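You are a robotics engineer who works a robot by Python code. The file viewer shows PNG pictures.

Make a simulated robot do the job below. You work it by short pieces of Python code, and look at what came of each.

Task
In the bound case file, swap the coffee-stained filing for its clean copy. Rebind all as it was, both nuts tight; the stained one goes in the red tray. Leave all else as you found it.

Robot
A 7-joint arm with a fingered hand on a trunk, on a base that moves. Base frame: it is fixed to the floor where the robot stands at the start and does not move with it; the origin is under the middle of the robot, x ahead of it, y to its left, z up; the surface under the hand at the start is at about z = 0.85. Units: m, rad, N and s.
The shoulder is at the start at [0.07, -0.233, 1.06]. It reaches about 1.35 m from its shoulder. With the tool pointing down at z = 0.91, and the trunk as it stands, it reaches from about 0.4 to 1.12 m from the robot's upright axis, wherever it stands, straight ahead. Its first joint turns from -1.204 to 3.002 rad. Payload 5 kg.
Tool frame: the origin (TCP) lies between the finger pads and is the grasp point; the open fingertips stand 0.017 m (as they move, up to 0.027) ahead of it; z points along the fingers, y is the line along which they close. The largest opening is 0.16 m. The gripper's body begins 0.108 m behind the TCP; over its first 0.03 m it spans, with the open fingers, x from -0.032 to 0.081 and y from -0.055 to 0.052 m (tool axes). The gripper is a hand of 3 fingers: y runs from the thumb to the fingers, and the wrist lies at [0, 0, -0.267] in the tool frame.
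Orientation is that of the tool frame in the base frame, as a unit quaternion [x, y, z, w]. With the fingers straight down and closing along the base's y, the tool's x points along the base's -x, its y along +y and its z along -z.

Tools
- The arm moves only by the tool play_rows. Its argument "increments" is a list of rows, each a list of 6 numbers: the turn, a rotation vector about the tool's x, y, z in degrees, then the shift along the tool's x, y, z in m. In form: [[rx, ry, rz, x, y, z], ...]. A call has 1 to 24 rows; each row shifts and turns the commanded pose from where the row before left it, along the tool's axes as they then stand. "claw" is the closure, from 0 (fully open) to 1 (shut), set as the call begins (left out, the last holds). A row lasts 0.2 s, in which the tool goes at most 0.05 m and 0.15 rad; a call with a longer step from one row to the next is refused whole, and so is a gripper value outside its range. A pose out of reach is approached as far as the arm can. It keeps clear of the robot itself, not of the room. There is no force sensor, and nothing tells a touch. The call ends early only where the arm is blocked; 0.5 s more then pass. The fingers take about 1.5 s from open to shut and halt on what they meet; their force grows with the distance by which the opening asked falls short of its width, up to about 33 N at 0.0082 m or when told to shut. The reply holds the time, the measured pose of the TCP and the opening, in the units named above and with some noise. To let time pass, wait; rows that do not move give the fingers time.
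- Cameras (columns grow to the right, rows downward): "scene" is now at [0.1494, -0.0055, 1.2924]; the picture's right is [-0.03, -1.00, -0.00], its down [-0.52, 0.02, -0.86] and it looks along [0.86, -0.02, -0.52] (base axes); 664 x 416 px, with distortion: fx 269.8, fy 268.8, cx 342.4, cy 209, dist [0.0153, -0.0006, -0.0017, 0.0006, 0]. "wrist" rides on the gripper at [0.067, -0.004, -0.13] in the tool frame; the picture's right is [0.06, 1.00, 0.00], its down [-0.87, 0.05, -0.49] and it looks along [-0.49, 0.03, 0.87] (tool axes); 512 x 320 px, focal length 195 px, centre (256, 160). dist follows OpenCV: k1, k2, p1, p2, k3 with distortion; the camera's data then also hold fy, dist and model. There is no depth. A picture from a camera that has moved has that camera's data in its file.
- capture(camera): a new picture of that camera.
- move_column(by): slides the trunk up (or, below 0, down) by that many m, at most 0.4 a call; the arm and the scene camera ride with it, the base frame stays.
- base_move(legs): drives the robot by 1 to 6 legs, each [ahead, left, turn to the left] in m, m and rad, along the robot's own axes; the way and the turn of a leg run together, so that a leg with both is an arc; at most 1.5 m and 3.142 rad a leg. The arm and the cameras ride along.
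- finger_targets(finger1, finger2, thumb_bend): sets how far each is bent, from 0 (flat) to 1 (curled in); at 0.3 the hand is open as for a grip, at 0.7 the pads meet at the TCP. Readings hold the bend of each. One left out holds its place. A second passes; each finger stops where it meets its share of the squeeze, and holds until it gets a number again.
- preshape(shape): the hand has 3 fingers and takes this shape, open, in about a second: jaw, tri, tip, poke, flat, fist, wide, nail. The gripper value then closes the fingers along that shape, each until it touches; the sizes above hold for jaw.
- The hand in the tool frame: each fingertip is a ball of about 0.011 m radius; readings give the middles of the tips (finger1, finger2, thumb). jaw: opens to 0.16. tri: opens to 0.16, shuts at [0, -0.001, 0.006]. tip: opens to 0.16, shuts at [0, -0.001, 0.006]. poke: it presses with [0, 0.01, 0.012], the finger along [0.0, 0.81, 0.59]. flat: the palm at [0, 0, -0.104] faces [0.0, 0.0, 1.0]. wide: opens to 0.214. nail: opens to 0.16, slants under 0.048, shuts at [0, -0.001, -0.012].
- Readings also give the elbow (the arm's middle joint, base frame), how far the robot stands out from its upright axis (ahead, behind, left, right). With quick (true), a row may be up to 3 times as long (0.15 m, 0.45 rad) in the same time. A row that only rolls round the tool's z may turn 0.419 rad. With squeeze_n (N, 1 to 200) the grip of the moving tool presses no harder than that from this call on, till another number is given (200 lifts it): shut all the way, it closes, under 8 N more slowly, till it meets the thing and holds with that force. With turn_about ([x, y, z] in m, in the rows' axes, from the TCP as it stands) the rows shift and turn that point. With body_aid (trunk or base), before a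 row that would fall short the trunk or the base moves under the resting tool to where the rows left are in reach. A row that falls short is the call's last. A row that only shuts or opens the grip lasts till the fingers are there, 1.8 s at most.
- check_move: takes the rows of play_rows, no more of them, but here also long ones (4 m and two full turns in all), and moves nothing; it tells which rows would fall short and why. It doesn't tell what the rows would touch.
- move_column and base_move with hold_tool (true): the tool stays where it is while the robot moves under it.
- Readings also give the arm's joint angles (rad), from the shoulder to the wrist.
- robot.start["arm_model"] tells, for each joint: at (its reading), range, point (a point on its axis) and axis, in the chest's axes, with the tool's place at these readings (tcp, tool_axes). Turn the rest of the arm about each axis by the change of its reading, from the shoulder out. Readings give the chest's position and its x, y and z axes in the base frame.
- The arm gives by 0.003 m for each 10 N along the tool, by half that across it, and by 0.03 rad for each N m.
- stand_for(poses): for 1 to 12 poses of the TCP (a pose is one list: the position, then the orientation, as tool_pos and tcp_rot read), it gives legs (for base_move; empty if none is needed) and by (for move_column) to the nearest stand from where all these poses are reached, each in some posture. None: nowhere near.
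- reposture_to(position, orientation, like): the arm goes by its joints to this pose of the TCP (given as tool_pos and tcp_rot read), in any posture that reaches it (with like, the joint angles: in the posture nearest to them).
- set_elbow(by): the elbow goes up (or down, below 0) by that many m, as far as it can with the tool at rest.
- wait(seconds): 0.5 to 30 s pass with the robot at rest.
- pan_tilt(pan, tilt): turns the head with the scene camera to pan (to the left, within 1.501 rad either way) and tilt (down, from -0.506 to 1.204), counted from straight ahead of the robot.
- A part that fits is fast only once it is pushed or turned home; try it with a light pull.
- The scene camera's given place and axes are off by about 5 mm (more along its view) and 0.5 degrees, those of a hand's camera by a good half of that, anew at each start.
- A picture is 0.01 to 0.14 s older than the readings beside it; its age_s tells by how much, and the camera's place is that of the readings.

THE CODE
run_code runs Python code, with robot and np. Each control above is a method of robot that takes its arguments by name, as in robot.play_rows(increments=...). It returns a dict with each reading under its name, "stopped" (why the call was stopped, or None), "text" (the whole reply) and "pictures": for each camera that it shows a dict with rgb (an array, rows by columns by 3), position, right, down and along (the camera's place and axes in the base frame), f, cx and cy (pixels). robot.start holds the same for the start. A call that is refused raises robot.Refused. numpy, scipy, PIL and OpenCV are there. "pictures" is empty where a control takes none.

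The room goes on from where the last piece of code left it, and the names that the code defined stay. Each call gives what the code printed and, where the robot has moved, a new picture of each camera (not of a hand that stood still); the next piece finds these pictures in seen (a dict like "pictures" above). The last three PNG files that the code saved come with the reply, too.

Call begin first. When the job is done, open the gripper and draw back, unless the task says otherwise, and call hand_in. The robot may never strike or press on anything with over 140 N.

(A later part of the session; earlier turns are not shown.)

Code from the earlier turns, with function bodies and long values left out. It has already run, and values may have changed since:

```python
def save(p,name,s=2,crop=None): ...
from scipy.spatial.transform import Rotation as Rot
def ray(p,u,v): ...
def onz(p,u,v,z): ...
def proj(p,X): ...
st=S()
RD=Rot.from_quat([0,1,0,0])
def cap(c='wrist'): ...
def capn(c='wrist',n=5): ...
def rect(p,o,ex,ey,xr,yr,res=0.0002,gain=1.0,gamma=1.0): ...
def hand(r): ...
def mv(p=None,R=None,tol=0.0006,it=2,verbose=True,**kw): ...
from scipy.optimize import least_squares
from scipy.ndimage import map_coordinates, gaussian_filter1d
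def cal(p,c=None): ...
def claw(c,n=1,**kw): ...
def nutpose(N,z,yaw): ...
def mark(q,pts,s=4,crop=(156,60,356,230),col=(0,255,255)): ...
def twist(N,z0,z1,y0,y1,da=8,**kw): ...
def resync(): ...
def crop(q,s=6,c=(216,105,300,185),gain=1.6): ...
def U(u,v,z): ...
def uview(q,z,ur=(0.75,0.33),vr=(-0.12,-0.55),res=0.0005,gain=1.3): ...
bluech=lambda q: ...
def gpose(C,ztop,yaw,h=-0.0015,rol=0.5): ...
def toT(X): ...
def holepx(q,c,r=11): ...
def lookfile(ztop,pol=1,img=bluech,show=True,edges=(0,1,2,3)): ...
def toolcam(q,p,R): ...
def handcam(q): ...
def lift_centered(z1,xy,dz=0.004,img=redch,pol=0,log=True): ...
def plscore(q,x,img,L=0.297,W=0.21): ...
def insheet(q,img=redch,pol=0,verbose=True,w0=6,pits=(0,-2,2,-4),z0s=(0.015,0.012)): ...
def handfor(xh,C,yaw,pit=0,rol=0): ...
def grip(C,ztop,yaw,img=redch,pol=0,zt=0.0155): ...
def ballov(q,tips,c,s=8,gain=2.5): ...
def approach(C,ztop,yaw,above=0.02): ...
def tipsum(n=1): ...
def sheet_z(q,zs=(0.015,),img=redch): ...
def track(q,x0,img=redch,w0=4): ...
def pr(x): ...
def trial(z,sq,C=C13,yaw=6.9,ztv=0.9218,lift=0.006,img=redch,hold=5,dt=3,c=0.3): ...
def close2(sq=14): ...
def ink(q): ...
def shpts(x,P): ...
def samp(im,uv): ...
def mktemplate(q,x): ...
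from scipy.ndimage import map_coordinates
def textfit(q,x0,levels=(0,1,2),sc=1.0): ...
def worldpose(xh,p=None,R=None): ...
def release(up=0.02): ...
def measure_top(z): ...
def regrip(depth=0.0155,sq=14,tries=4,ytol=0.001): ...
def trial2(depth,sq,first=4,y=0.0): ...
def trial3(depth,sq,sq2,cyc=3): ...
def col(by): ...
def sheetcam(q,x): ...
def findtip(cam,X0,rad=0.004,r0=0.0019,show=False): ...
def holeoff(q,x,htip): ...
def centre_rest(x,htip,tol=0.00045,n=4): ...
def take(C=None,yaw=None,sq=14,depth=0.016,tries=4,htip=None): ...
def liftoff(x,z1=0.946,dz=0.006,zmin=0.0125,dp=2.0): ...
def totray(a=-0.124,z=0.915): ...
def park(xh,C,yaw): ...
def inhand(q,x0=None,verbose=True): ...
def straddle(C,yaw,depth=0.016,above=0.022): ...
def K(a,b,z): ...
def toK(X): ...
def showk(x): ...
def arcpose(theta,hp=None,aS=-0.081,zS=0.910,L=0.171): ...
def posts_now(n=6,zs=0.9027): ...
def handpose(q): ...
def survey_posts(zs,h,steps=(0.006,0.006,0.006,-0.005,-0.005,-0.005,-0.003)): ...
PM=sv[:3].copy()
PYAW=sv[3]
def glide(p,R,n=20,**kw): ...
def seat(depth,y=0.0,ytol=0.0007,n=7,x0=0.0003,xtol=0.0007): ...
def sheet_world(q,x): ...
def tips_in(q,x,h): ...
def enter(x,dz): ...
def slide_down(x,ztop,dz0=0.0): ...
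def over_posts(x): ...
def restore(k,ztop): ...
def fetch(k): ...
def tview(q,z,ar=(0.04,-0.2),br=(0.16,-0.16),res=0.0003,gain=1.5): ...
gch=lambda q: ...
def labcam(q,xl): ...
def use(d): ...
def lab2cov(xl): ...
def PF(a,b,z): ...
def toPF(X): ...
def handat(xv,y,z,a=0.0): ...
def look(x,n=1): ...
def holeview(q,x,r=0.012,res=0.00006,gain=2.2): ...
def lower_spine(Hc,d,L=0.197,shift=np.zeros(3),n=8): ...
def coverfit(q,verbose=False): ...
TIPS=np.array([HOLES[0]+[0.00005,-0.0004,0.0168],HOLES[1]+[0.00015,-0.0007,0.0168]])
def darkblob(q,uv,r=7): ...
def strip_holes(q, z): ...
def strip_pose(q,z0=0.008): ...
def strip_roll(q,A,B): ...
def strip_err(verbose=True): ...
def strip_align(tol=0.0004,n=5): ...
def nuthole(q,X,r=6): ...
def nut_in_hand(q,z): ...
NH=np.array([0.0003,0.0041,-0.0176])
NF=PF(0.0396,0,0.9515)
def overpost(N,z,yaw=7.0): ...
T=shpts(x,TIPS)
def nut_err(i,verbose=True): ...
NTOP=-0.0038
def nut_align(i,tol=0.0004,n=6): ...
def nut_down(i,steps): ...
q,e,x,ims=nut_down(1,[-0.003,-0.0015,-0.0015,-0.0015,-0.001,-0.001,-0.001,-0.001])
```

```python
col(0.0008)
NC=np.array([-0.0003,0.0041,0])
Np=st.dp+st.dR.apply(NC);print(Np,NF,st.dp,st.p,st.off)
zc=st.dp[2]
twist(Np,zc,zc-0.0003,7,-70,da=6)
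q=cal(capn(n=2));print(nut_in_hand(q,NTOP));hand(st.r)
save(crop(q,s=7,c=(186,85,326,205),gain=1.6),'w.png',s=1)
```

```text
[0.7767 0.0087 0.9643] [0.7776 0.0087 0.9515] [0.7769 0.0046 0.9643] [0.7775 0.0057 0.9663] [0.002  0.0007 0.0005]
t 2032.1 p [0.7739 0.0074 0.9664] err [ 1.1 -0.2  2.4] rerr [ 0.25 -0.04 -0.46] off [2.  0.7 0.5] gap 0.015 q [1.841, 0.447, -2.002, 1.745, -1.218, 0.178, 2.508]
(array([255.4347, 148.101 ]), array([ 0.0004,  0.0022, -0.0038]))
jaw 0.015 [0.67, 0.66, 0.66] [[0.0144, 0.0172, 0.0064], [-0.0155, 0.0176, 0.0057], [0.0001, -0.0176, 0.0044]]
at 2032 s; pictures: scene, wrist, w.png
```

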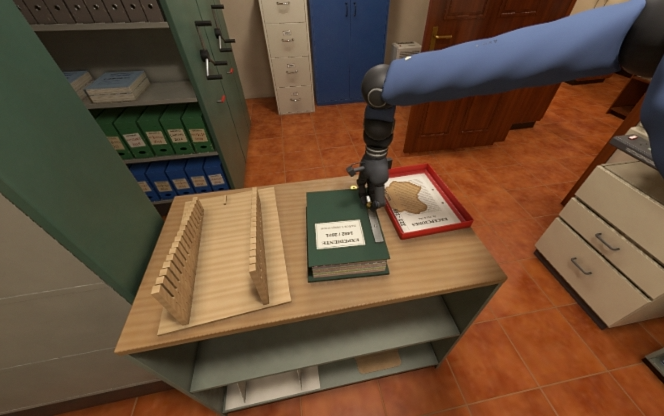

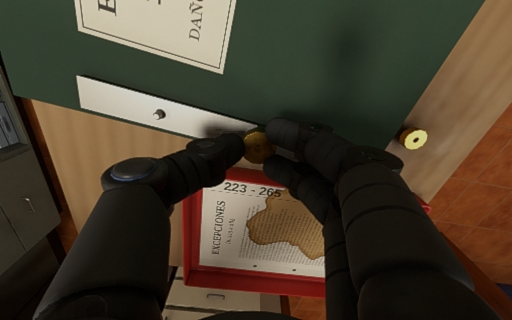

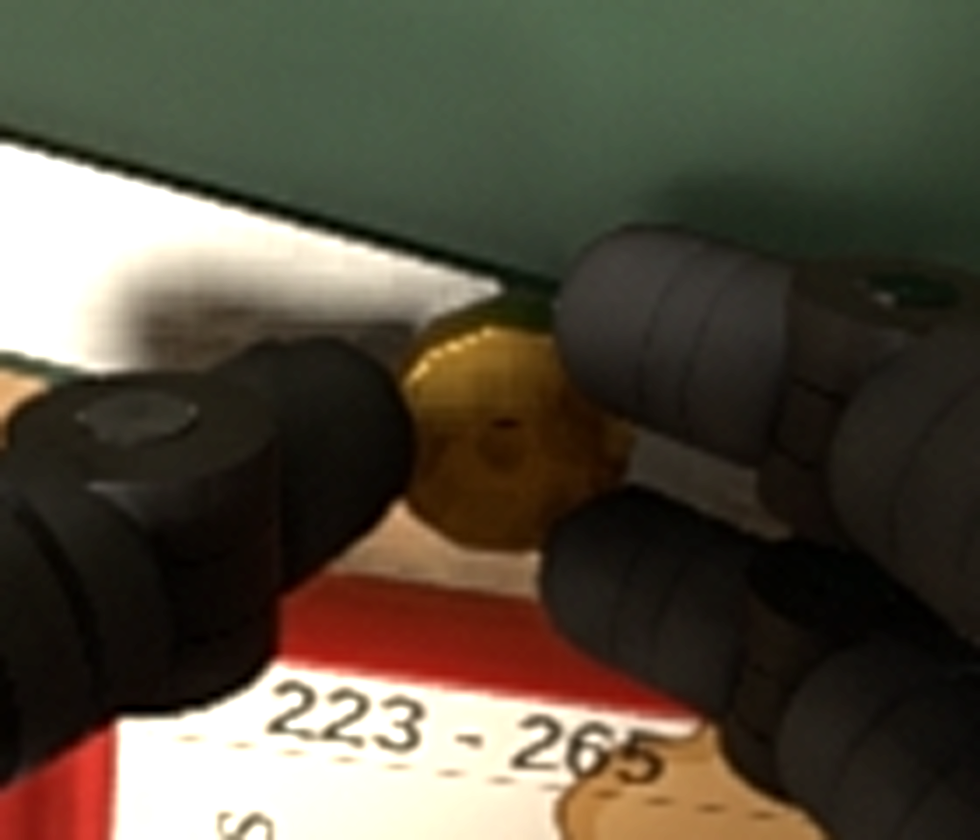

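```python
def nut_height(i,verbose=True):
    """height of the nut's top over the cover, from where its bore's mouth is seen on the post's axis"""
    q=cal(capn(n=3));x,c=coverfit(q);sc=sheetcam(q,x);B=TIPS[i].copy()
    X=B+[0,0,0.007];uv=nuthole(sc,X);o,d=ray(sc,*uv)
    t=np.dot(B[:2]-o[:2],d[:2])/np.dot(d[:2],d[:2]);Y=o+t*d
    p,Rm,_=handpose(q);Tw=p+Rm.apply(shpts(x,TIPS))
    if verbose: print('corr %.2f'%c,'nut top over cover %.1f mm'%(Y[2]*1e3),'side %.1f'%(np.linalg.norm(Y[:2]-B[:2])*1e3),'post at',np.round(toPF(Tw[i])*1e3,1),'yaw',round((Rm*Rot.from_rotvec(x[3:])).as_euler('ZYX',degrees=True)[0],2))
    return q,Y[2]
def stroke(N,i,z,dz,sq=15,y0=250,y1=-70,da=8):
    twist(N,st.dp[2],z,7,y0,da=20)
    claw(1.0,n=2,squeeze_n=sq);g0=cal(capn(n=2))
    twist(N,z,z-dz,y0,y1,da=da);g1=cal(capn(n=2));hand(st.r)
    claw(0.68)
    twist(N,z-dz,z-dz,y1,7,da=20)
    q,h=nut_height(i)
    return g0,g1,q,h
claw(0.68)
twist(Np,0.9655,0.9655,-70,7,da=15)
q,h=nut_height(1)
NC=np.array([0,0.003,0])
g0,g1,q2,h=stroke(Np,1,0.9652,0.0012)
save(np.hstack([crop(k,s=6,c=(216,105,296,195),gain=1.8) for k in(q,g0,g1,q2)]),'w.png',s=1)
```

```text
jaw 0.0516 [0.57, 0.57, 0.57] [[0.0153, 0.036, 0.0062], [-0.0148, 0.0371, 0.0063], [0.0004, -0.0379, 0.005]]
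t 2035.1 p [0.7776 0.0041 0.9658] err [ 0.7 -0.5  0.3] rerr [0.11 0.01 0.11] off [2.  0.7 0.5] gap 0.0518 q [1.941, 0.403, -2.155, 1.754, -1.084, 0.251, 1.19]
corr 0.99 nut top over cover 25.6 mm side 0.2 post at [ 38.4  -0.1 951.6] yaw 7.24
t 2038.1 p [0.7727 0.0103 0.9664] err [-1.2  0.6  1.2] rerr [ 0.23 -0.12 -0.2 ] off [2.  0.7 0.5] gap 0.0518 q [2.108, 0.258, -2.452, 1.789, -0.766, 0.361, -2.915]
jaw 0.0152 [0.66, 0.65, 0.67] [[0.0146, 0.0178, 0.0063], [-0.0154, 0.0213, 0.0057], [0.0001, -0.018, 0.0051]]
t 2048.9 p [0.7747 0.0072 0.968 ] err [ 0.8 -0.4  4. ] rerr [-0.09  0.07 -0.3 ] off [2.  0.7 0.5] gap 0.0142 q [1.831, 0.449, -1.979, 1.738, -1.244, 0.178, 2.498]
jaw 0.0142 [0.67, 0.66, 0.67] [[0.0152, 0.017, 0.0057], [-0.0143, 0.0184, 0.0065], [0.0001, -0.018, 0.0051]]
jaw 0.0532 [0.57, 0.57, 0.56] [[0.0148, 0.0359, 0.0057], [-0.0148, 0.0362, 0.0064], [0.0002, -0.0395, 0.0045]]
t 2051.3 p [0.7774 0.007  0.9655] err [0.3 1.3 1.5] rerr [ 0.11  0.01 -0.  ] off [2.  0.7 0.5] gap 0.052 q [1.929, 0.403, -2.138, 1.747, -1.101, 0.246, 1.187]
corr 0.99 nut top over cover 25.2 mm side 0.1 post at [ 39.5   0.3 951.5] yaw 7.25
at 2051 s; pictures: scene, wrist, w.png
```

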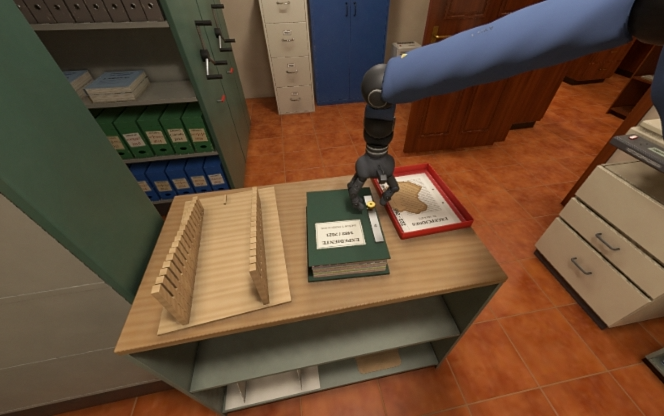

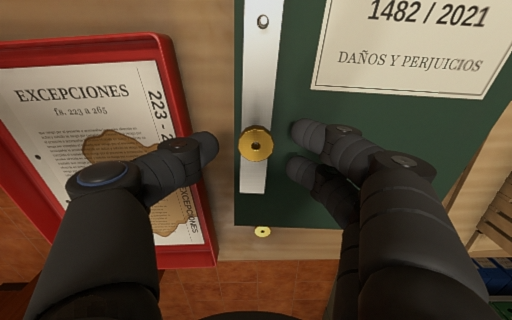

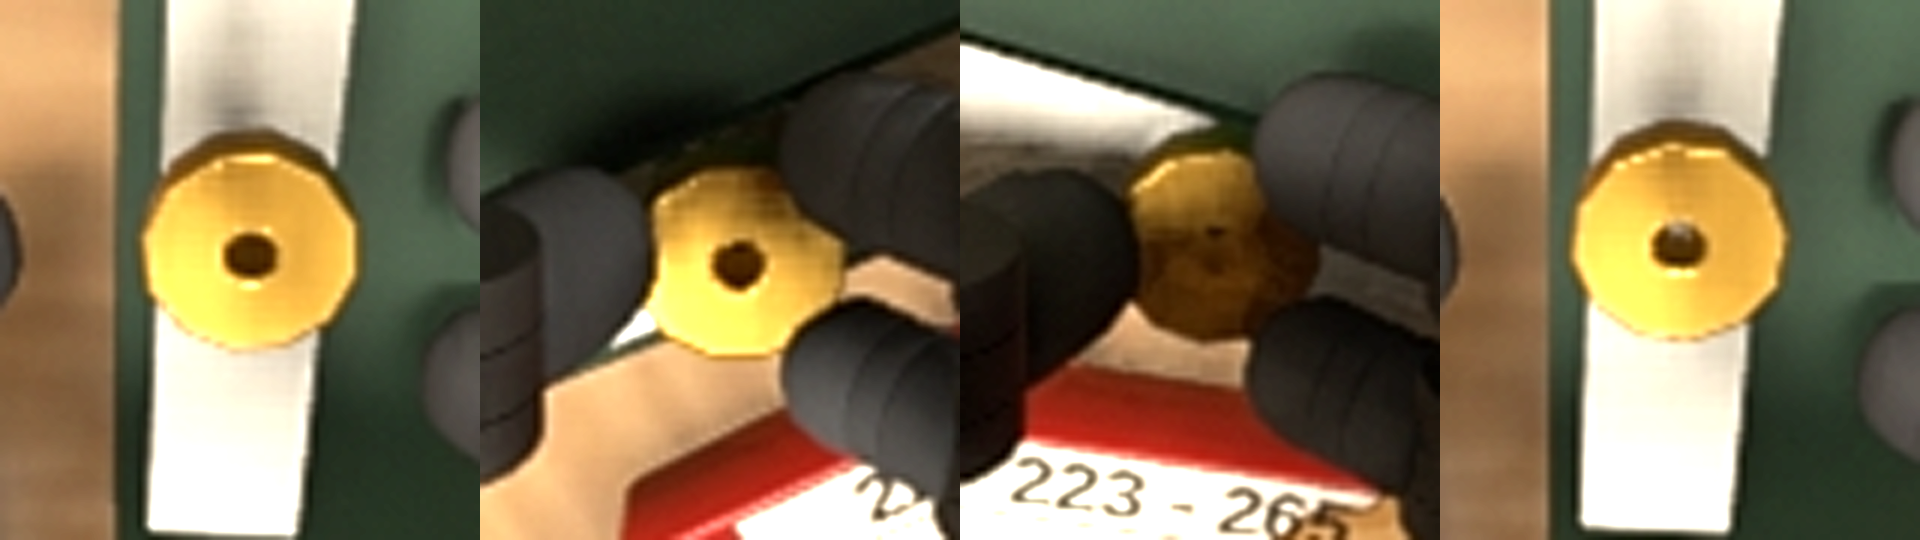

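```python
def rimfit(q,i,z0=0.023,show=False):
    x,c=coverfit(q);sc=sheetcam(q,x);B=TIPS[i].copy();B[2]=z0
    f=q.get('f32',q['rgb'].astype(np.float32));g=(f[...,0]-f[...,2])/(f.sum(2)+30)
    vd=B[:2]-sc['position'][:2];a0=np.arctan2(vd[1],vd[0]);pts=[]
    for a in a0+np.radians(np.arange(-75,76,5)):
        rs=np.arange(0.009,0.018,0.00005);P=B+np.c_[rs*np.cos(a),rs*np.sin(a),0*rs];uv=proj(sc,P)
        v=map_coordinates(g,[uv[:,1],uv[:,0]],order=1);gr=gaussian_filter1d(v,8,order=1,mode='nearest');k=gr.argmin();pts.append(uv[k])
    pts=np.array(pts)
    def res(y):
        P=np.array([onz(sc,*u,y[0]) for u in pts]);n=np.array([-np.sin(a0),np.cos(a0)])
        return (np.linalg.norm(P[:,:2]-B[:2]-y[2]*n,axis=1)-y[1])*1e3
    s=least_squares(res,[z0,0.0138,0],loss='cauchy',f_scale=0.4,x_scale=0.001)
    s2=least_squares(lambda y:res([y[0],RN,y[1]]),[z0,0],loss='cauchy',f_scale=0.4,x_scale=0.001)
    return np.round(s.x*1e3,2),np.round(s2.x*1e3,2),round(float(np.median(abs(s.fun))),2)
RN=0.0137
print(rimfit(q,1,0.025),rimfit(q2,1,0.025))
g0,g1,q3,h=stroke(Np,1,0.9608,0.0010)
print(rimfit(q3,1,0.024))
save(np.hstack([crop(k,s=6,c=(216,105,296,195),gain=1.8) for k in(q2,g0,g1,q3)]),'w.png',s=1)
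```

```text
(array([23.27, 15.15, -0.03]), array([26.27,  0.24]), 0.24) (array([22.26, 15.34,  0.02]), array([25.53,  0.29]), 0.22)
t 2054.5 p [0.7755 0.011  0.9635] err [1.6 1.3 2.7] rerr [ 0.09  0.07 -0.04] off [2.  0.7 0.5] gap 0.052 q [2.098, 0.267, -2.433, 1.784, -0.789, 0.358, -2.925]
jaw 0.0155 [0.66, 0.65, 0.67] [[0.0151, 0.0186, 0.0053], [-0.0157, 0.0226, 0.0065], [0.0006, -0.0175, 0.0048]]
t 2065.4 p [0.7725 0.0075 0.962 ] err [-1.4 -0.1  2.2] rerr [ 0.09 -0.07 -0.21] off [2.  0.7 0.5] gap 0.0165 q [1.824, 0.452, -1.977, 1.744, -1.241, 0.168, 2.499]
jaw 0.0165 [0.67, 0.66, 0.67] [[0.0147, 0.0179, 0.005], [-0.0148, 0.0197, 0.0047], [0.0006, -0.0175, 0.0048]]
jaw 0.0524 [0.58, 0.57, 0.57] [[0.0151, 0.0349, 0.0058], [-0.0147, 0.0356, 0.0066], [0.0004, -0.0382, 0.0055]]
t 2067.8 p [0.7784 0.0066 0.9638] err [1.3 0.9 4. ] rerr [0.   0.   0.11] off [2.  0.7 0.5] gap 0.0529 q [1.922, 0.407, -2.131, 1.747, -1.107, 0.241, 1.182]
corr 0.99 nut top over cover 23.9 mm side 0.2 post at [ 39.2   0.1 952.3] yaw 7.25
(array([23.07, 14.51,  0.18]), array([24.73,  0.34]), 0.21)
at 2068 s; pictures: scene, wrist, w.png
```

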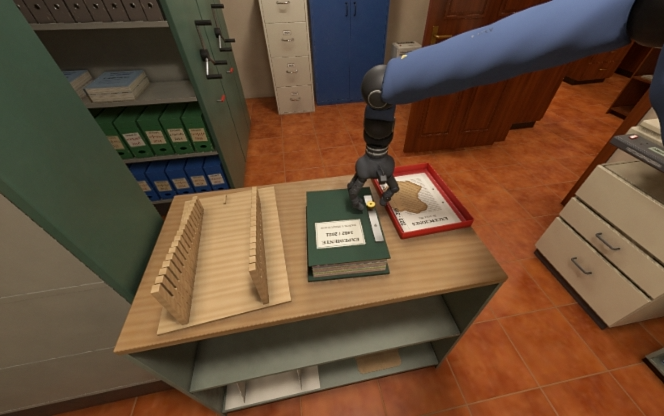

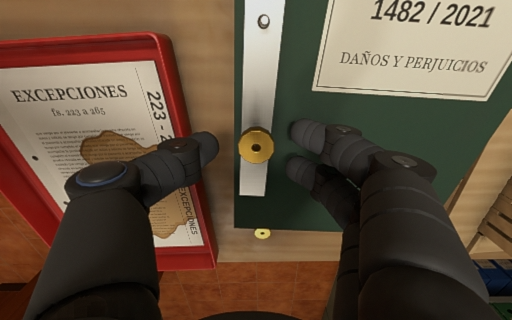

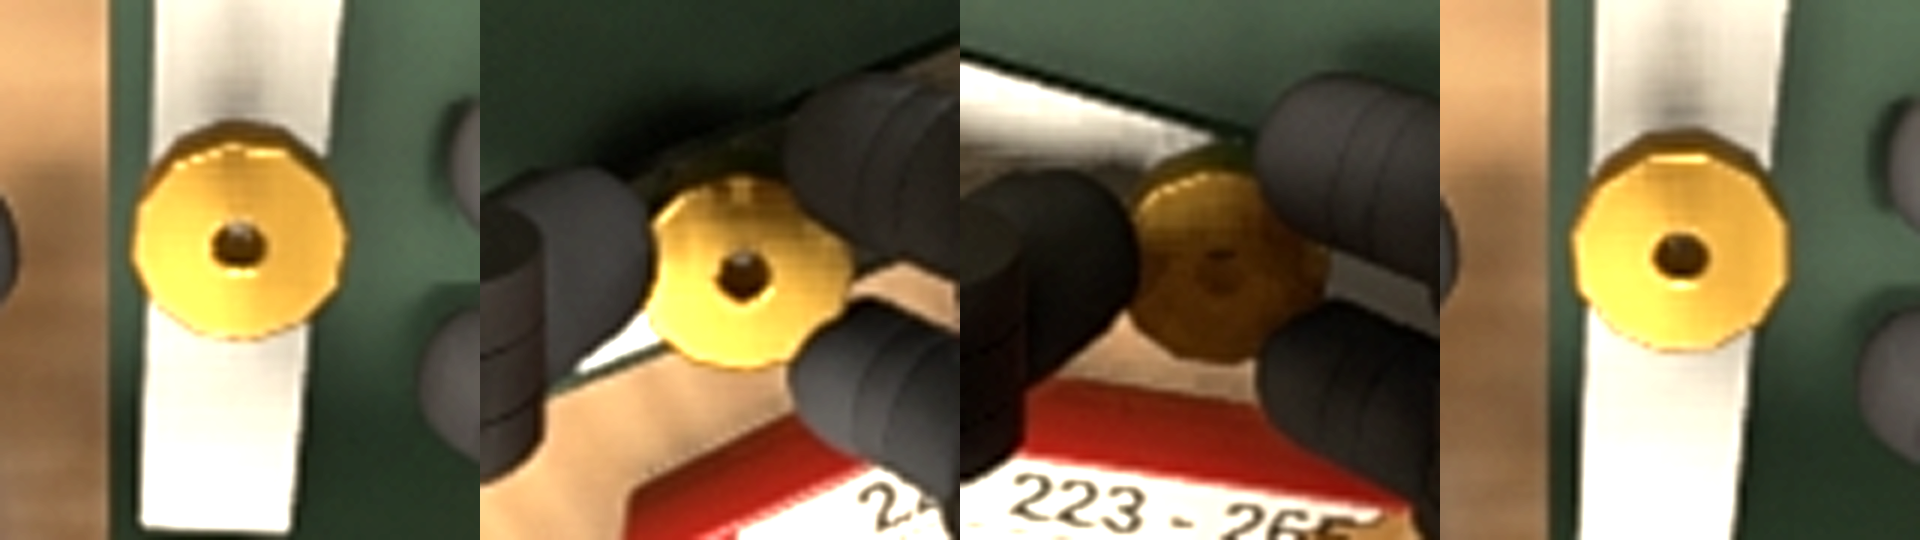

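```python
def stroke(N,i,z,dz,sq=15,y0=250,y1=-70,da=8):
    mv(*nutpose(N,z+0.001,7),it=2,verbose=False)
    twist(N,z+0.001,z,7,y0,da=20);mv(it=1)
    claw(1.0,n=2,squeeze_n=sq);g0=cal(capn(n=2));print('closed at',np.round(st.p,4))
    twist(N,z,z-dz,y0,y1,da=da);g1=cal(capn(n=2));hand(st.r)
    claw(0.68)
    twist(N,z-dz,z-dz+0.001,y1,7,da=20)
    q,h=nut_height(i);print('RIM',rimfit(q,i,h))
    return g0,g1,q,h
Np=PF(0.0394,0.0001,0)
g0,g1,q4,h=stroke(Np,1,0.9605,0.0009)
g2,g3,q5,h=stroke(Np,1,0.9596,0.0009)
save(np.hstack([crop(k,s=4,c=(216,105,296,195),gain=1.8) for k in(g0,g1,q4,g2,g3,q5)]),'w.png',s=1)
```

```text
t 2072.4 p [0.7749 0.0101 0.9602] err [ 0.3  0.3 -0.3] rerr [-0.38 -0.26  0.21] off [ 0.8 -0.1 -3.4] gap 0.0529 q [2.089, 0.264, -2.433, 1.784, -0.794, 0.344, -2.929]
t 2073.1 p [0.7734 0.0097 0.9598] err [-1.2 -0.1 -0.7] rerr [-0.19 -0.13  0.05] off [ 0.2 -0.2 -2.8] gap 0.0529 q [2.089, 0.267, -2.431, 1.787, -0.794, 0.344, -2.925]
jaw 0.0158 [0.66, 0.65, 0.67] [[0.0147, 0.0182, 0.0057], [-0.0149, 0.0198, 0.0056], [-0.0003, -0.0175, 0.005]]
closed at [0.7734 0.0095 0.9599]
t 2084.6 p [0.7735 0.008  0.9596] err [-1.1  0.3  0. ] rerr [-0.41  0.01 -0.3 ] off [ 0.2 -0.2 -2.8] gap 0.0155 q [1.836, 0.44, -2.009, 1.74, -1.222, 0.178, 2.506]
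jaw 0.0155 [0.66, 0.66, 0.66] [[0.0145, 0.0184, 0.0066], [-0.0144, 0.0188, 0.0052], [-0.0003, -0.0175, 0.005]]
jaw 0.0506 [0.57, 0.57, 0.57] [[0.0154, 0.0357, 0.005], [-0.015, 0.0359, 0.0068], [0.0, -0.0382, 0.0055]]
t 2087.4 p [0.7752 0.0068 0.9622] err [-2.6  1.   1.6] rerr [-0.01  0.11 -0.12] off [ 0.2 -0.2 -2.8] gap 0.0505 q [1.946, 0.389, -2.178, 1.751, -1.063, 0.258, 1.203]
corr 0.99 nut top over cover 23.3 mm side 0.1 post at [ 38.4   0.8 952.1] yaw 7.26
RIM (array([19.96, 15.52,  0.03]), array([23.44,  0.13]), 0.2)
t 2091.7 p [0.7746 0.0117 0.9593] err [ 0.   1.9 -0.3] rerr [-0.35 -0.1   0.21] off [ 1.  -0.1 -3.5] gap 0.0505 q [2.082, 0.272, -2.416, 1.782, -0.813, 0.34, -2.939]
t 2092.7 p [0.7742 0.0096 0.9604] err [-0.4 -0.2  0.8] rerr [ 0.38 -0.15  0.05] off [ 1.1 -1.6 -3.3] gap 0.0505 q [2.082, 0.283, -2.416, 1.785, -0.808, 0.34, -2.939]
jaw 0.015 [0.66, 0.65, 0.67] [[0.0149, 0.0185, 0.0064], [-0.0152, 0.0201, 0.0057], [0.0002, -0.0196, 0.0052]]
closed at [0.7731 0.0107 0.9596]
t 2103.4 p [0.7747 0.0069 0.9592] err [ 0.1 -0.8  0.5] rerr [-0.12  0.23 -0.05] off [ 1.1 -1.6 -3.3] gap 0.0144 q [1.831, 0.445, -1.997, 1.738, -1.229, 0.176, 2.498]
jaw 0.0144 [0.67, 0.66, 0.67] [[0.015, 0.0172, 0.0049], [-0.0151, 0.0187, 0.0059], [-0.0002, -0.0181, 0.0052]]
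jaw 0.0502 [0.57, 0.57, 0.57] [[0.0149, 0.0354, 0.0066], [-0.0154, 0.0362, 0.0054], [-0.0004, -0.0384, 0.0053]]
t 2106.1 p [0.7783 0.0049 0.9624] err [ 0.5 -0.9  2.7] rerr [ 0.34  0.14 -0.  ] off [ 1.1 -1.6 -3.3] gap 0.0503 q [1.92, 0.407, -2.143, 1.745, -1.093, 0.243, 1.183]
corr 0.99 nut top over cover 22.4 mm side 0.2 post at [ 39.6  -0.2 952.1] yaw 7.1
RIM (array([19.64, 15.38, -0.14]), array([22.98,  0.24]), 0.2)
at 2106 s; pictures: scene, wrist, w.png
```

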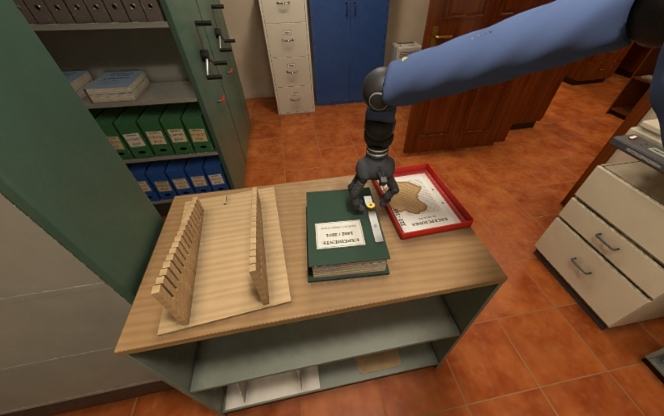

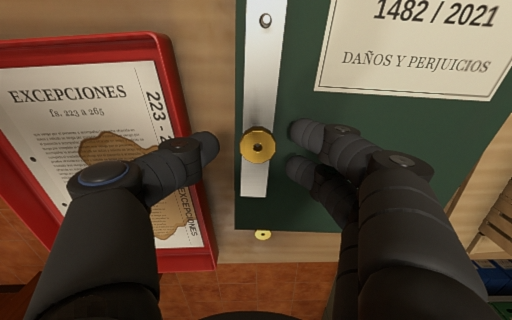

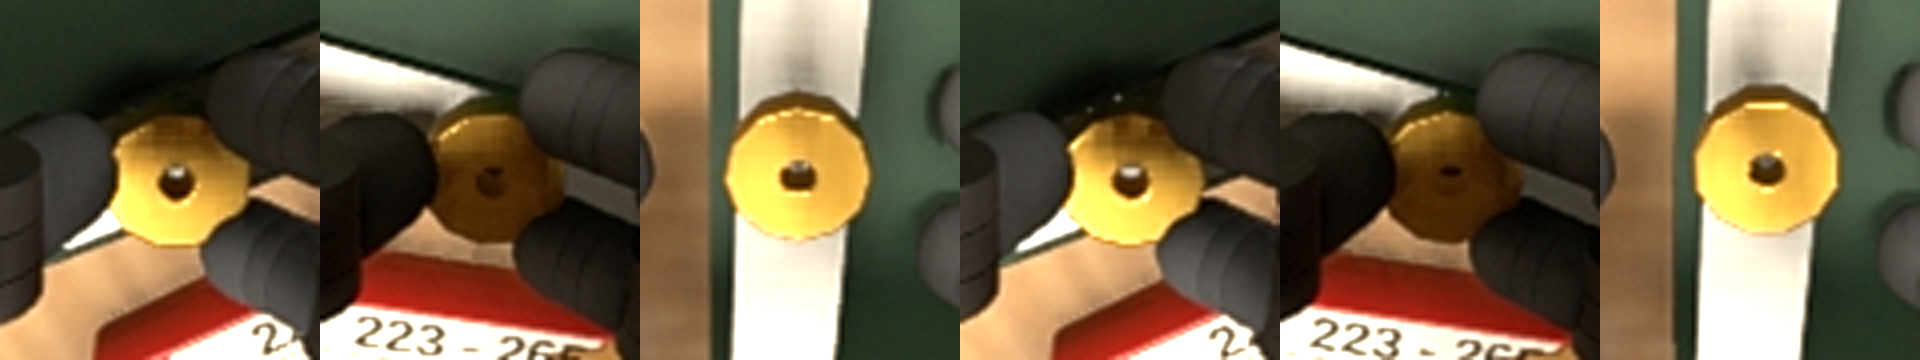

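```python
def yawlag(): return np.degrees((st.R*st.cR.inv()).as_rotvec()[2])
def seg_stroke(N,i,z,dz,sq,y0=250,y1=-65,seg=45,da=7.5,stop=None):
    mv(*nutpose(N,z+0.001,7),it=2,verbose=False)
    twist(N,z+0.001,z,7,y0,da=20);mv(it=1)
    print('free lag %.2f'%yawlag())
    claw(1.0,n=2,squeeze_n=sq);gs=[cal(capn(n=2))];print('closed at',np.round(st.p,4),'lag %.2f'%yawlag())
    ys=np.arange(y0,y1-0.1,-seg)
    for a,b in zip(ys[:-1],ys[1:]):
        za=z-dz*(y0-a)/320;zb=z-dz*(y0-b)/320
        twist(N,za,zb,a,b,da=da);gs.append(cal(capn(n=2)));print('   yaw',b,'lag %.2f'%yawlag(),st.r['fingertips'])
        if stop and yawlag()>stop: break
    return gs,b,zb
gs,yb,zb=seg_stroke(Np,1,0.9588,0.0005,18,stop=2.5)
ims=[crop(k,s=6,c=(226,120,290,180),gain=2.0) for k in gs]
while len(ims)<8: ims.append(ims[0]*0)
save(np.vstack([np.hstack(ims[:4]),np.hstack(ims[4:])]),'w.png',s=1)
```

```text
t 2110.6 p [0.7754 0.0041 0.9581] err [ 0.8 -5.7 -0.7] rerr [-0.7   0.21 -2.02] off [ 1.5 -1.7 -4.7] gap 0.0598 q [2.065, 0.29, -2.389, 1.773, -0.853, 0.335, -2.92]
t 2112.1 p [0.7757 0.0049 0.9586] err [ 1.1 -4.9 -0.2] rerr [-0.83 -0.02  0.05] off [ 1.1  2.7 -3.9] gap 0.058 q [2.068, 0.284, -2.393, 1.777, -0.85, 0.335, -2.95]
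free lag -2.18
jaw 0.0505 [0.58, 0.57, 0.57] [[0.0156, 0.0352, 0.0067], [-0.0151, 0.0358, 0.0073], [-0.0004, -0.0377, 0.0045]]
closed at [0.7747 0.0126 0.9585] lag -0.21
t 2120.2 p [0.7758 0.0144 0.9585] err [-0.3  2.9 -0.2] rerr [ 0.75 -0.19  1.71] off [ 1.1  2.7 -3.9] gap 0.0506 q [1.972, 0.365, -2.225, 1.761, -0.998, 0.271, -2.253]
   yaw 205.0 lag -0.52 [[0.0148, 0.0368, 0.007], [-0.0151, 0.0358, 0.0073], [-0.0004, -0.0377, 0.0045]]
t 2123.0 p [0.7784 0.0158 0.9587] err [-0.   4.2  0. ] rerr [ 0.73 -0.48  1.81] off [ 1.1  2.7 -3.9] gap 0.0506 q [1.908, 0.401, -2.122, 1.744, -1.098, 0.227, -1.506]
   yaw 160.0 lag -0.42 [[0.0148, 0.0368, 0.007], [-0.0151, 0.0358, 0.0073], [-0.0004, -0.0377, 0.0045]]
t 2125.7 p [0.7801 0.0142 0.96  ] err [-0.   4.2  1.4] rerr [0.57 0.04 2.23] off [ 1.1  2.7 -3.9] gap 0.0506 q [1.845, 0.429, -2.026, 1.726, -1.192, 0.194, -0.766]
   yaw 115.0 lag -0.00 [[0.0148, 0.0368, 0.007], [-0.0143, 0.0357, 0.0066], [-0.0004, -0.0377, 0.0045]]
t 2128.6 p [0.7805 0.0124 0.9592] err [0.3 4.7 0.7] rerr [0.51 0.08 2.02] off [ 1.1  2.7 -3.9] gap 0.0513 q [1.834, 0.436, -2.004, 1.724, -1.213, 0.185, 0.012]
   yaw 70.0 lag -0.21 [[0.0148, 0.0368, 0.007], [-0.0143, 0.0357, 0.0066], [-0.0004, -0.0377, 0.0045]]
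t 2131.3 p [0.7785 0.0103 0.9594] err [-0.2  4.3  1. ] rerr [ 0.66 -0.32  2.07] off [ 1.1  2.7 -3.9] gap 0.0514 q [1.822, 0.449, -1.986, 1.731, -1.223, 0.168, 0.796]
   yaw 25.0 lag -0.16 [[0.0148, 0.0368, 0.007], [-0.0143, 0.0357, 0.0066], [-0.0004, -0.0377, 0.0045]]
t 2134.0 p [0.7776 0.0091 0.9591] err [1.2 3.2 0.7] rerr [ 0.52 -0.33  1.7 ] off [ 1.1  2.7 -3.9] gap 0.0514 q [1.801, 0.457, -1.955, 1.735, -1.25, 0.148, 1.585]
   yaw -20.0 lag -0.53 [[0.0148, 0.0368, 0.007], [-0.0143, 0.0357, 0.0066], [-0.0004, -0.0377, 0.0045]]
t 2136.8 p [0.7751 0.0082 0.9587] err [0.4 0.7 0.4] rerr [ 0.11 -0.47  1.91] off [ 1.1  2.7 -3.9] gap 0.0526 q [1.831, 0.445, -2.0, 1.744, -1.218, 0.164, 2.381]
   yaw -65.0 lag -0.32 [[0.0148, 0.0368, 0.007], [-0.0148, 0.0367, 0.0057], [-0.0012, -0.039, 0.0052]]
at 2137 s; pictures: scene, wrist, w.png
```

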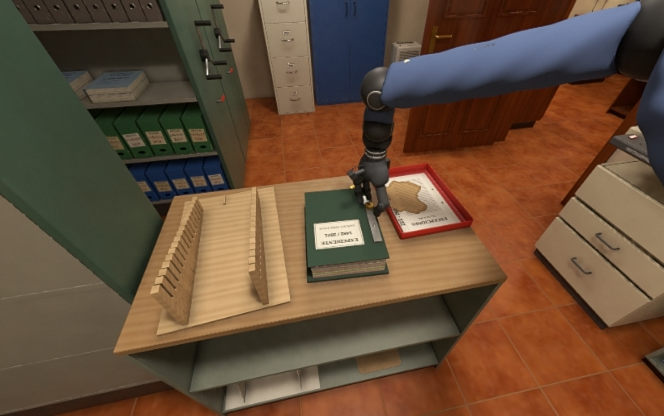

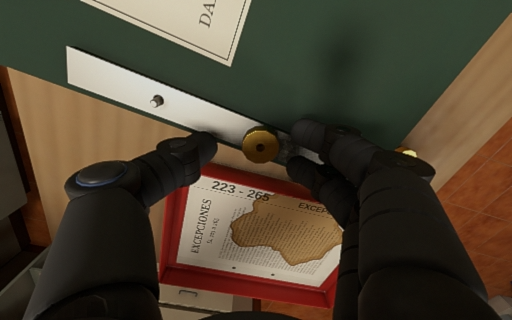

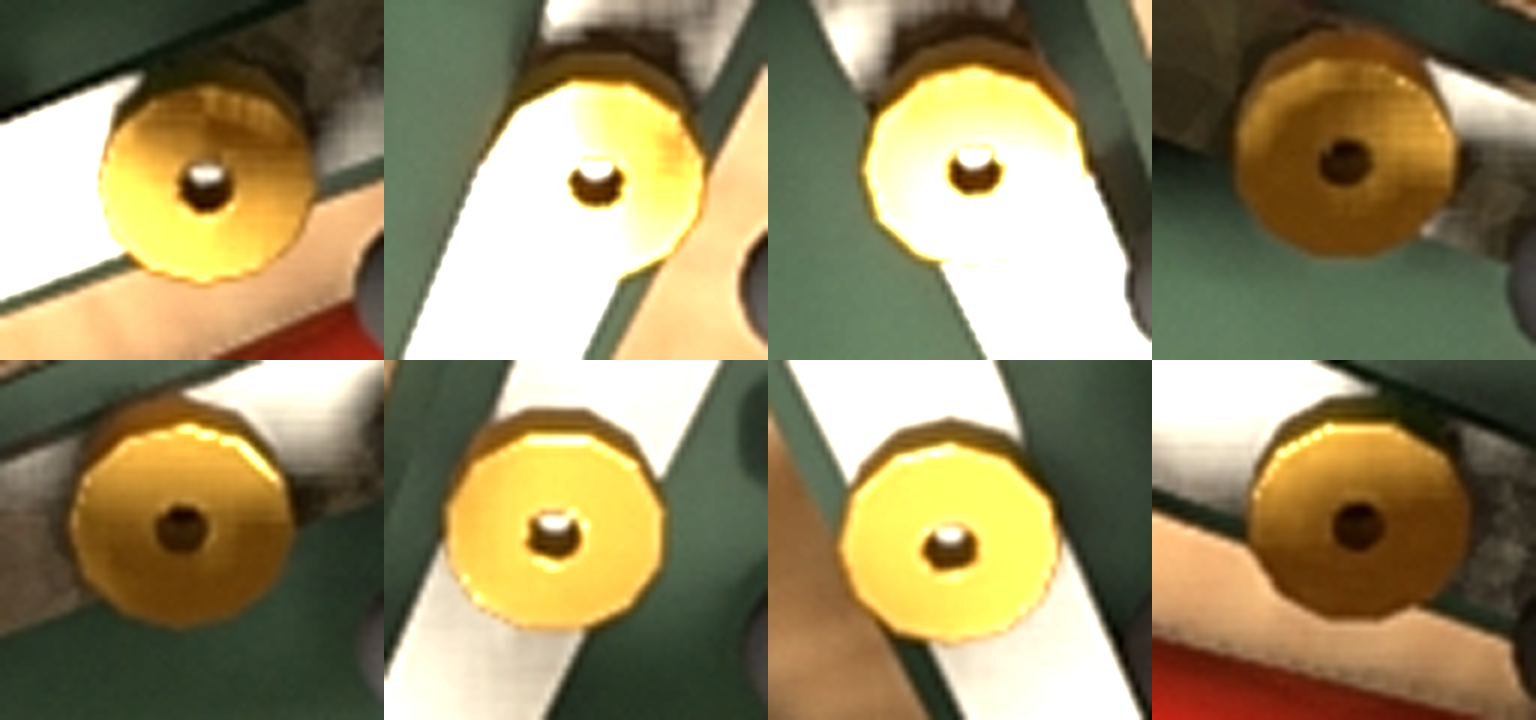

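```python
claw(0.68);col(0.012);resync()
mv(*nutpose(Np,0.972,7),it=2)
q,h=nut_height(1);print(rimfit(q,1,h))
col(0.03);q6,h=nut_height(1)
save(q6,'w.png',s=2.5)
```

```text
jaw 0.052 [0.57, 0.57, 0.57] [[0.0148, 0.0368, 0.007], [-0.0148, 0.0367, 0.0057], [-0.0012, -0.039, 0.0052]]
t 2142.2 p [0.779  0.0076 0.972 ] err [1.2 1.8 0. ] rerr [-0.21 -0.24 -0.46] off [-0.4  0.9 -0. ] gap 0.0504 q [1.925, 0.398, -2.145, 1.749, -1.098, 0.237, 1.201]
corr 0.99 nut top over cover 23.2 mm side 0.1 post at [ 41.6   3.4 951.6] yaw 8.01
(array([19.53, 15.35, -0.23]), array([22.75, -0.04]), 0.22)
corr 0.99 nut top over cover 24.4 mm side 0.2 post at [ 40.3   3.8 951.7] yaw 8.01
at 2143 s; pictures: scene, wrist, w.png
```

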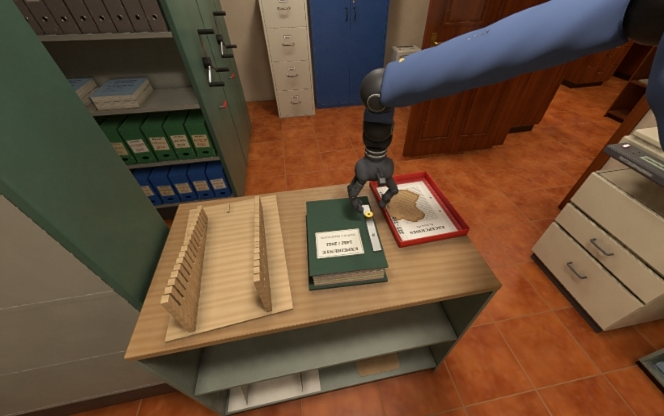

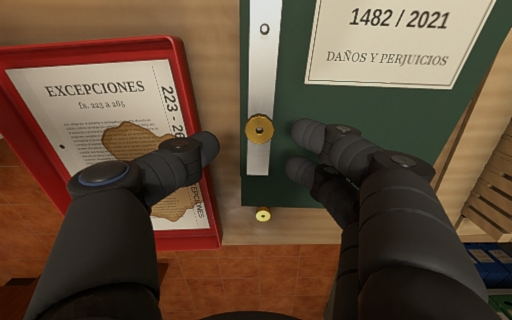

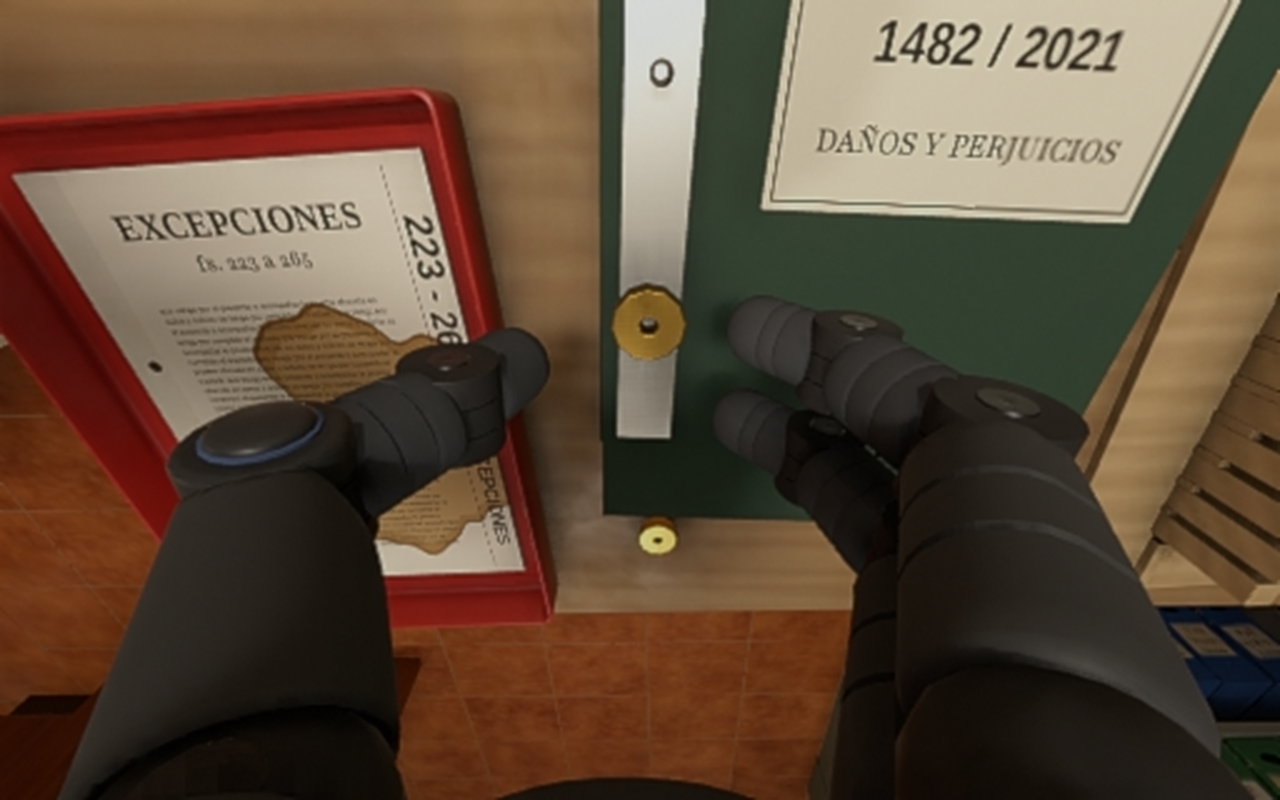

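```python
def resurvey(steps=(0,-0.006,-0.006,-0.006,-0.006,-0.006)):
    global PM,PYAW
    o=[]
    for by in steps:
        if by: col(by)
        q=cal(capn(n=1));x,c=coverfit(q);p,Rm,_=handpose(q);Tw=p+Rm.apply(shpts(x,TIPS))
        o.append(np.r_[Tw.mean(0),np.degrees(np.arctan2(*(Tw[1]-Tw[0])[[1,0]]))])
    o=np.array(o);m=o.mean(0);print('posts',np.round(m,4),'sd',np.round(o.std(0),4));PM=m[:3].copy();PYAW=m[3]
resurvey();print(st.p)
def grip_at(N,z,yaw,sq,yfrom=7):
    ZS=0.970
    mv(*nutpose(N,ZS,yfrom),it=1,verbose=False)
    twist(N,ZS,ZS,yfrom,yaw,da=20);mv(it=2,verbose=False)
    e=[]
    for k in range(3):
        col(-0.002);q=cap();e.append(handpose(cal(q))[0]-st.dp)
    e=np.mean(e,0);col(z-st.dp[2]-e[2]);print('aim error',np.round(e*1e3,1),'at',np.round(st.p,4),'free lag %.2f'%yawlag())
    claw(1.0,n=2,squeeze_n=sq)
    if st.r['finger_gap']>0.022: raise RuntimeError('jaw did not close')
    print('closed at',np.round(st.p,4),'lag %.2f'%yawlag())
def turn_parts(N,y0,y1,dz,seg=45,da=7.5,stop=None):
    gs=[cal(capn(n=2))];z=st.dp[2];ys=np.arange(y0,y1-0.1,-seg)
    for a,b in zip(ys[:-1],ys[1:]):
        twist(N,z-dz*(y0-a)/320,z-dz*(y0-b)/320,a,b,da=da);gs.append(cal(capn(n=2)));print('   yaw',b,'lag %.2f'%yawlag(),st.r['finger_gap'])
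        if stop and yawlag()>stop: break
        if np.linalg.norm((st.p-st.dp)[:2])>0.005: print('side error');break
    return gs,b
def letgo(N,i,yb):
    claw(0.68);col(0.009);twist(N,st.dp[2],0.970,yb,7,da=20)
    q,h=nut_height(i);print('RIM',rimfit(q,i,0.022));return q
def sheet8(gs,gain=1.7):
    ims=[crop(k,s=6,c=(226,120,290,180),gain=gain) for k in gs]
    while len(ims)<8: ims.append(ims[0]*0)
    return np.vstack([np.hstack(ims[:4]),np.hstack(ims[4:8])])
Np=PF(0.0399,0,0)
grip_at(Np,0.9603,250,18)
gs,yb=turn_parts(Np,250,-65,0.0003,stop=2.0)
save(sheet8(gs),'w.png',s=1)
```

```text
posts [0.7389 0.0068 0.9517 7.7697] sd [0.0003 0.0003 0.0001 0.0197]
[0.7784 0.0067 0.9722]
t 2151.4 p [0.7738 0.0119 0.9687] err [-1.8 -1.3 -1.3] rerr [ 0.13 -0.19  0.21] off [-1.2 -0.4 -0.9] gap 0.0504 q [2.098, 0.253, -2.454, 1.785, -0.761, 0.351, -2.918]
aim error [0.2 0.9 0.6] at [0.7756 0.0132 0.9621] free lag 0.10
jaw 0.0161 [0.67, 0.65, 0.66] [[0.0156, 0.0182, 0.0063], [-0.0148, 0.0205, 0.0054], [0.0006, -0.0197, 0.0043]]
closed at [0.7743 0.0142 0.96  ] lag 0.10
t 2159.3 p [0.7782 0.0149 0.9584] err [ 1.1  0.  -1.3] rerr [-0.34 -0.07 -0.18] off [ 0.1 -0.3  0.2] gap 0.0155 q [1.953, 0.365, -2.201, 1.749, -1.038, 0.26, -2.232]
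   yaw 205.0 lag -0.04 0.0155
t 2161.0 p [0.7803 0.0151 0.9589] err [ 0.9  0.1 -0.7] rerr [-0.02 -0.11 -0.28] off [ 0.1 -0.3  0.2] gap 0.0158 q [1.892, 0.4, -2.101, 1.731, -1.131, 0.222, -1.485]
   yaw 160.0 lag -0.14 0.0158
t 2162.6 p [0.7832 0.0095 0.9598] err [ 2.1 -3.9  0.2] rerr [-0.1   0.06  0.48] off [ 0.1 -0.3  0.2] gap 0.0161 q [1.833, 0.429, -2.009, 1.716, -1.218, 0.185, -0.747]
   yaw 115.0 lag 0.62 0.0161
t 2164.3 p [0.7807 0.0067 0.96  ] err [-0.5 -4.5  0.4] rerr [-0.12 -0.23  0.21] off [ 0.1 -0.3  0.2] gap 0.0153 q [1.827, 0.44, -1.991, 1.723, -1.234, 0.175, 0.04]
   yaw 70.0 lag 0.35 0.0153
t 2165.9 p [0.7756 0.005  0.9595] err [-4.1 -4.5 -0. ] rerr [-0.52  0.24  0.18] off [ 0.1 -0.3  0.2] gap 0.0146 q [1.826, 0.436, -1.998, 1.723, -1.237, 0.176, 0.827]
   yaw 25.0 lag 0.32 0.0146
side error
at 2166 s; pictures: scene, wrist, w.png
```

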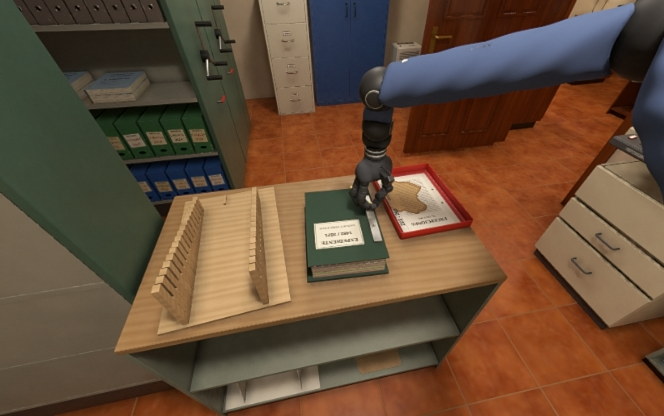

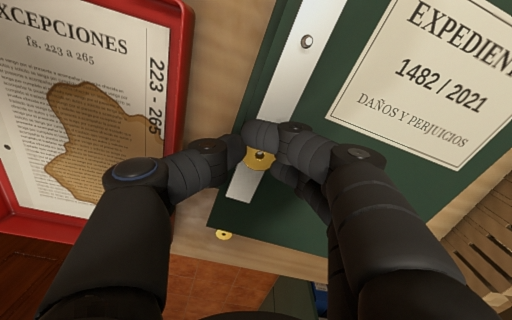

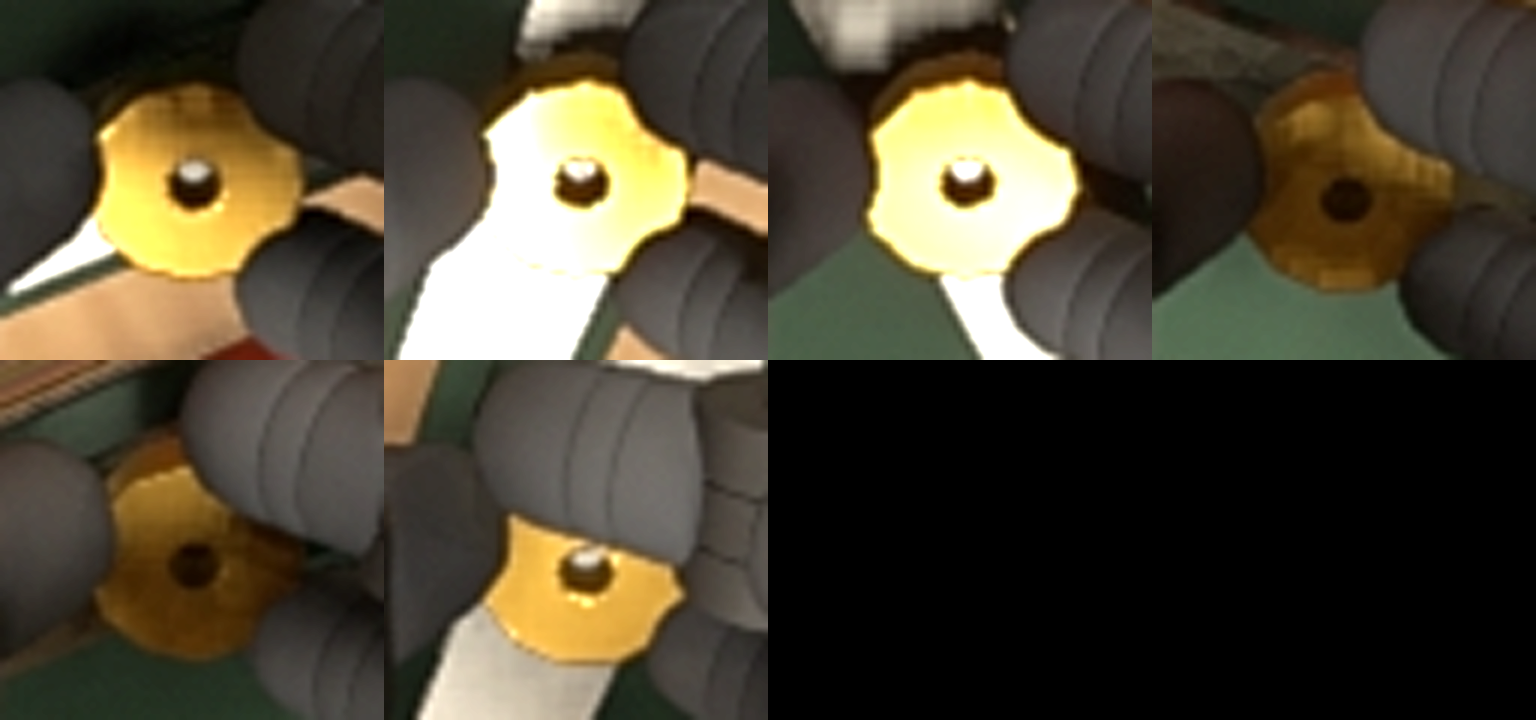

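```python
def nut_phase(q,i,z=0.0212):
    x,c=coverfit(q);sc=sheetcam(q,x);B=TIPS[i].copy();B[2]=z
    f=q.get('f32',q['rgb'].astype(np.float32));g=(f[...,0]-f[...,2])/(f.sum(2)+30)
    vd=B[:2]-sc['position'][:2];a0=np.arctan2(vd[1],vd[0]);A=a0+np.radians(np.arange(-95,96,1.5));R=[]
    for a in A:
        rs=np.arange(0.010,0.018,0.00002);P=B+np.c_[rs*np.cos(a),rs*np.sin(a),0*rs];uv=proj(sc,P)
        v=map_coordinates(g,[uv[:,1],uv[:,0]],order=3);gr=gaussian_filter1d(v,15,order=1,mode='nearest');R.append(rs[gr.argmin()])
    R=np.array(R)*1e3;M=np.c_[np.cos(12*A),np.sin(12*A),np.ones_like(A),np.cos(A),np.sin(A),np.cos(2*A),np.sin(2*A)]
    s=np.linalg.lstsq(M,R,rcond=None)[0]
    return round(float(np.degrees(np.arctan2(s[1],s[0]))/12%30),1),round(float(np.hypot(s[0],s[1])),2)
def nutrect(q,i,z=0.0212,gain=1.3):
    x,c=coverfit(q);sc=sheetcam(q,x);B=TIPS[i].copy();B[2]=z
    return rect(sc,B,[0,1,0],[1,0,0],(-0.024,0.024),(-0.024,0.024),res=0.0001,gain=gain)
claw(0.68);print(np.round(st.p-st.dp,4));col(0.009);resync()
mv(*nutpose(Np,0.970,7),it=2)
q7,h=nut_height(1);print('RIM',rimfit(q7,1,0.022),nut_phase(q7,1))
print([nut_phase(k,1,z) for k,z in((q2,.0247),(q3,.0238),(q4,.023),(q5,.022),(q6,.022))])
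save(np.hstack([nutrect(q5,1,0.022),nutrect(q7,1)]),'w.png',s=1.5)
```

```text
jaw 0.0519 [0.57, 0.57, 0.57] [[0.015, 0.0372, 0.0059], [-0.0144, 0.0376, 0.0065], [-0.0004, -0.0368, 0.004]]
[ 0.0011  0.0012 -0.0002]
t 2172.1 p [0.779  0.0097 0.9709] err [0.2 0.5 0.9] rerr [-0.24  0.1   0.34] off [-0.7 -0.3  2.7] gap 0.0515 q [1.827, 0.438, -1.988, 1.726, -1.237, 0.176, 1.141]
corr 0.99 nut top over cover 22.1 mm side 0.2 post at [ 39.9   0.  951.2] yaw 8.06
RIM (array([18.93, 15.41, -0.22]), array([22.44, -0.01]), 0.18) (7.4, 0.13)
[(6.8, 0.15), (21.7, 0.24), (29.7, 0.08), (20.8, 0.23), (1.5, 0.17)]
at 2172 s; pictures: scene, wrist, w.png
```

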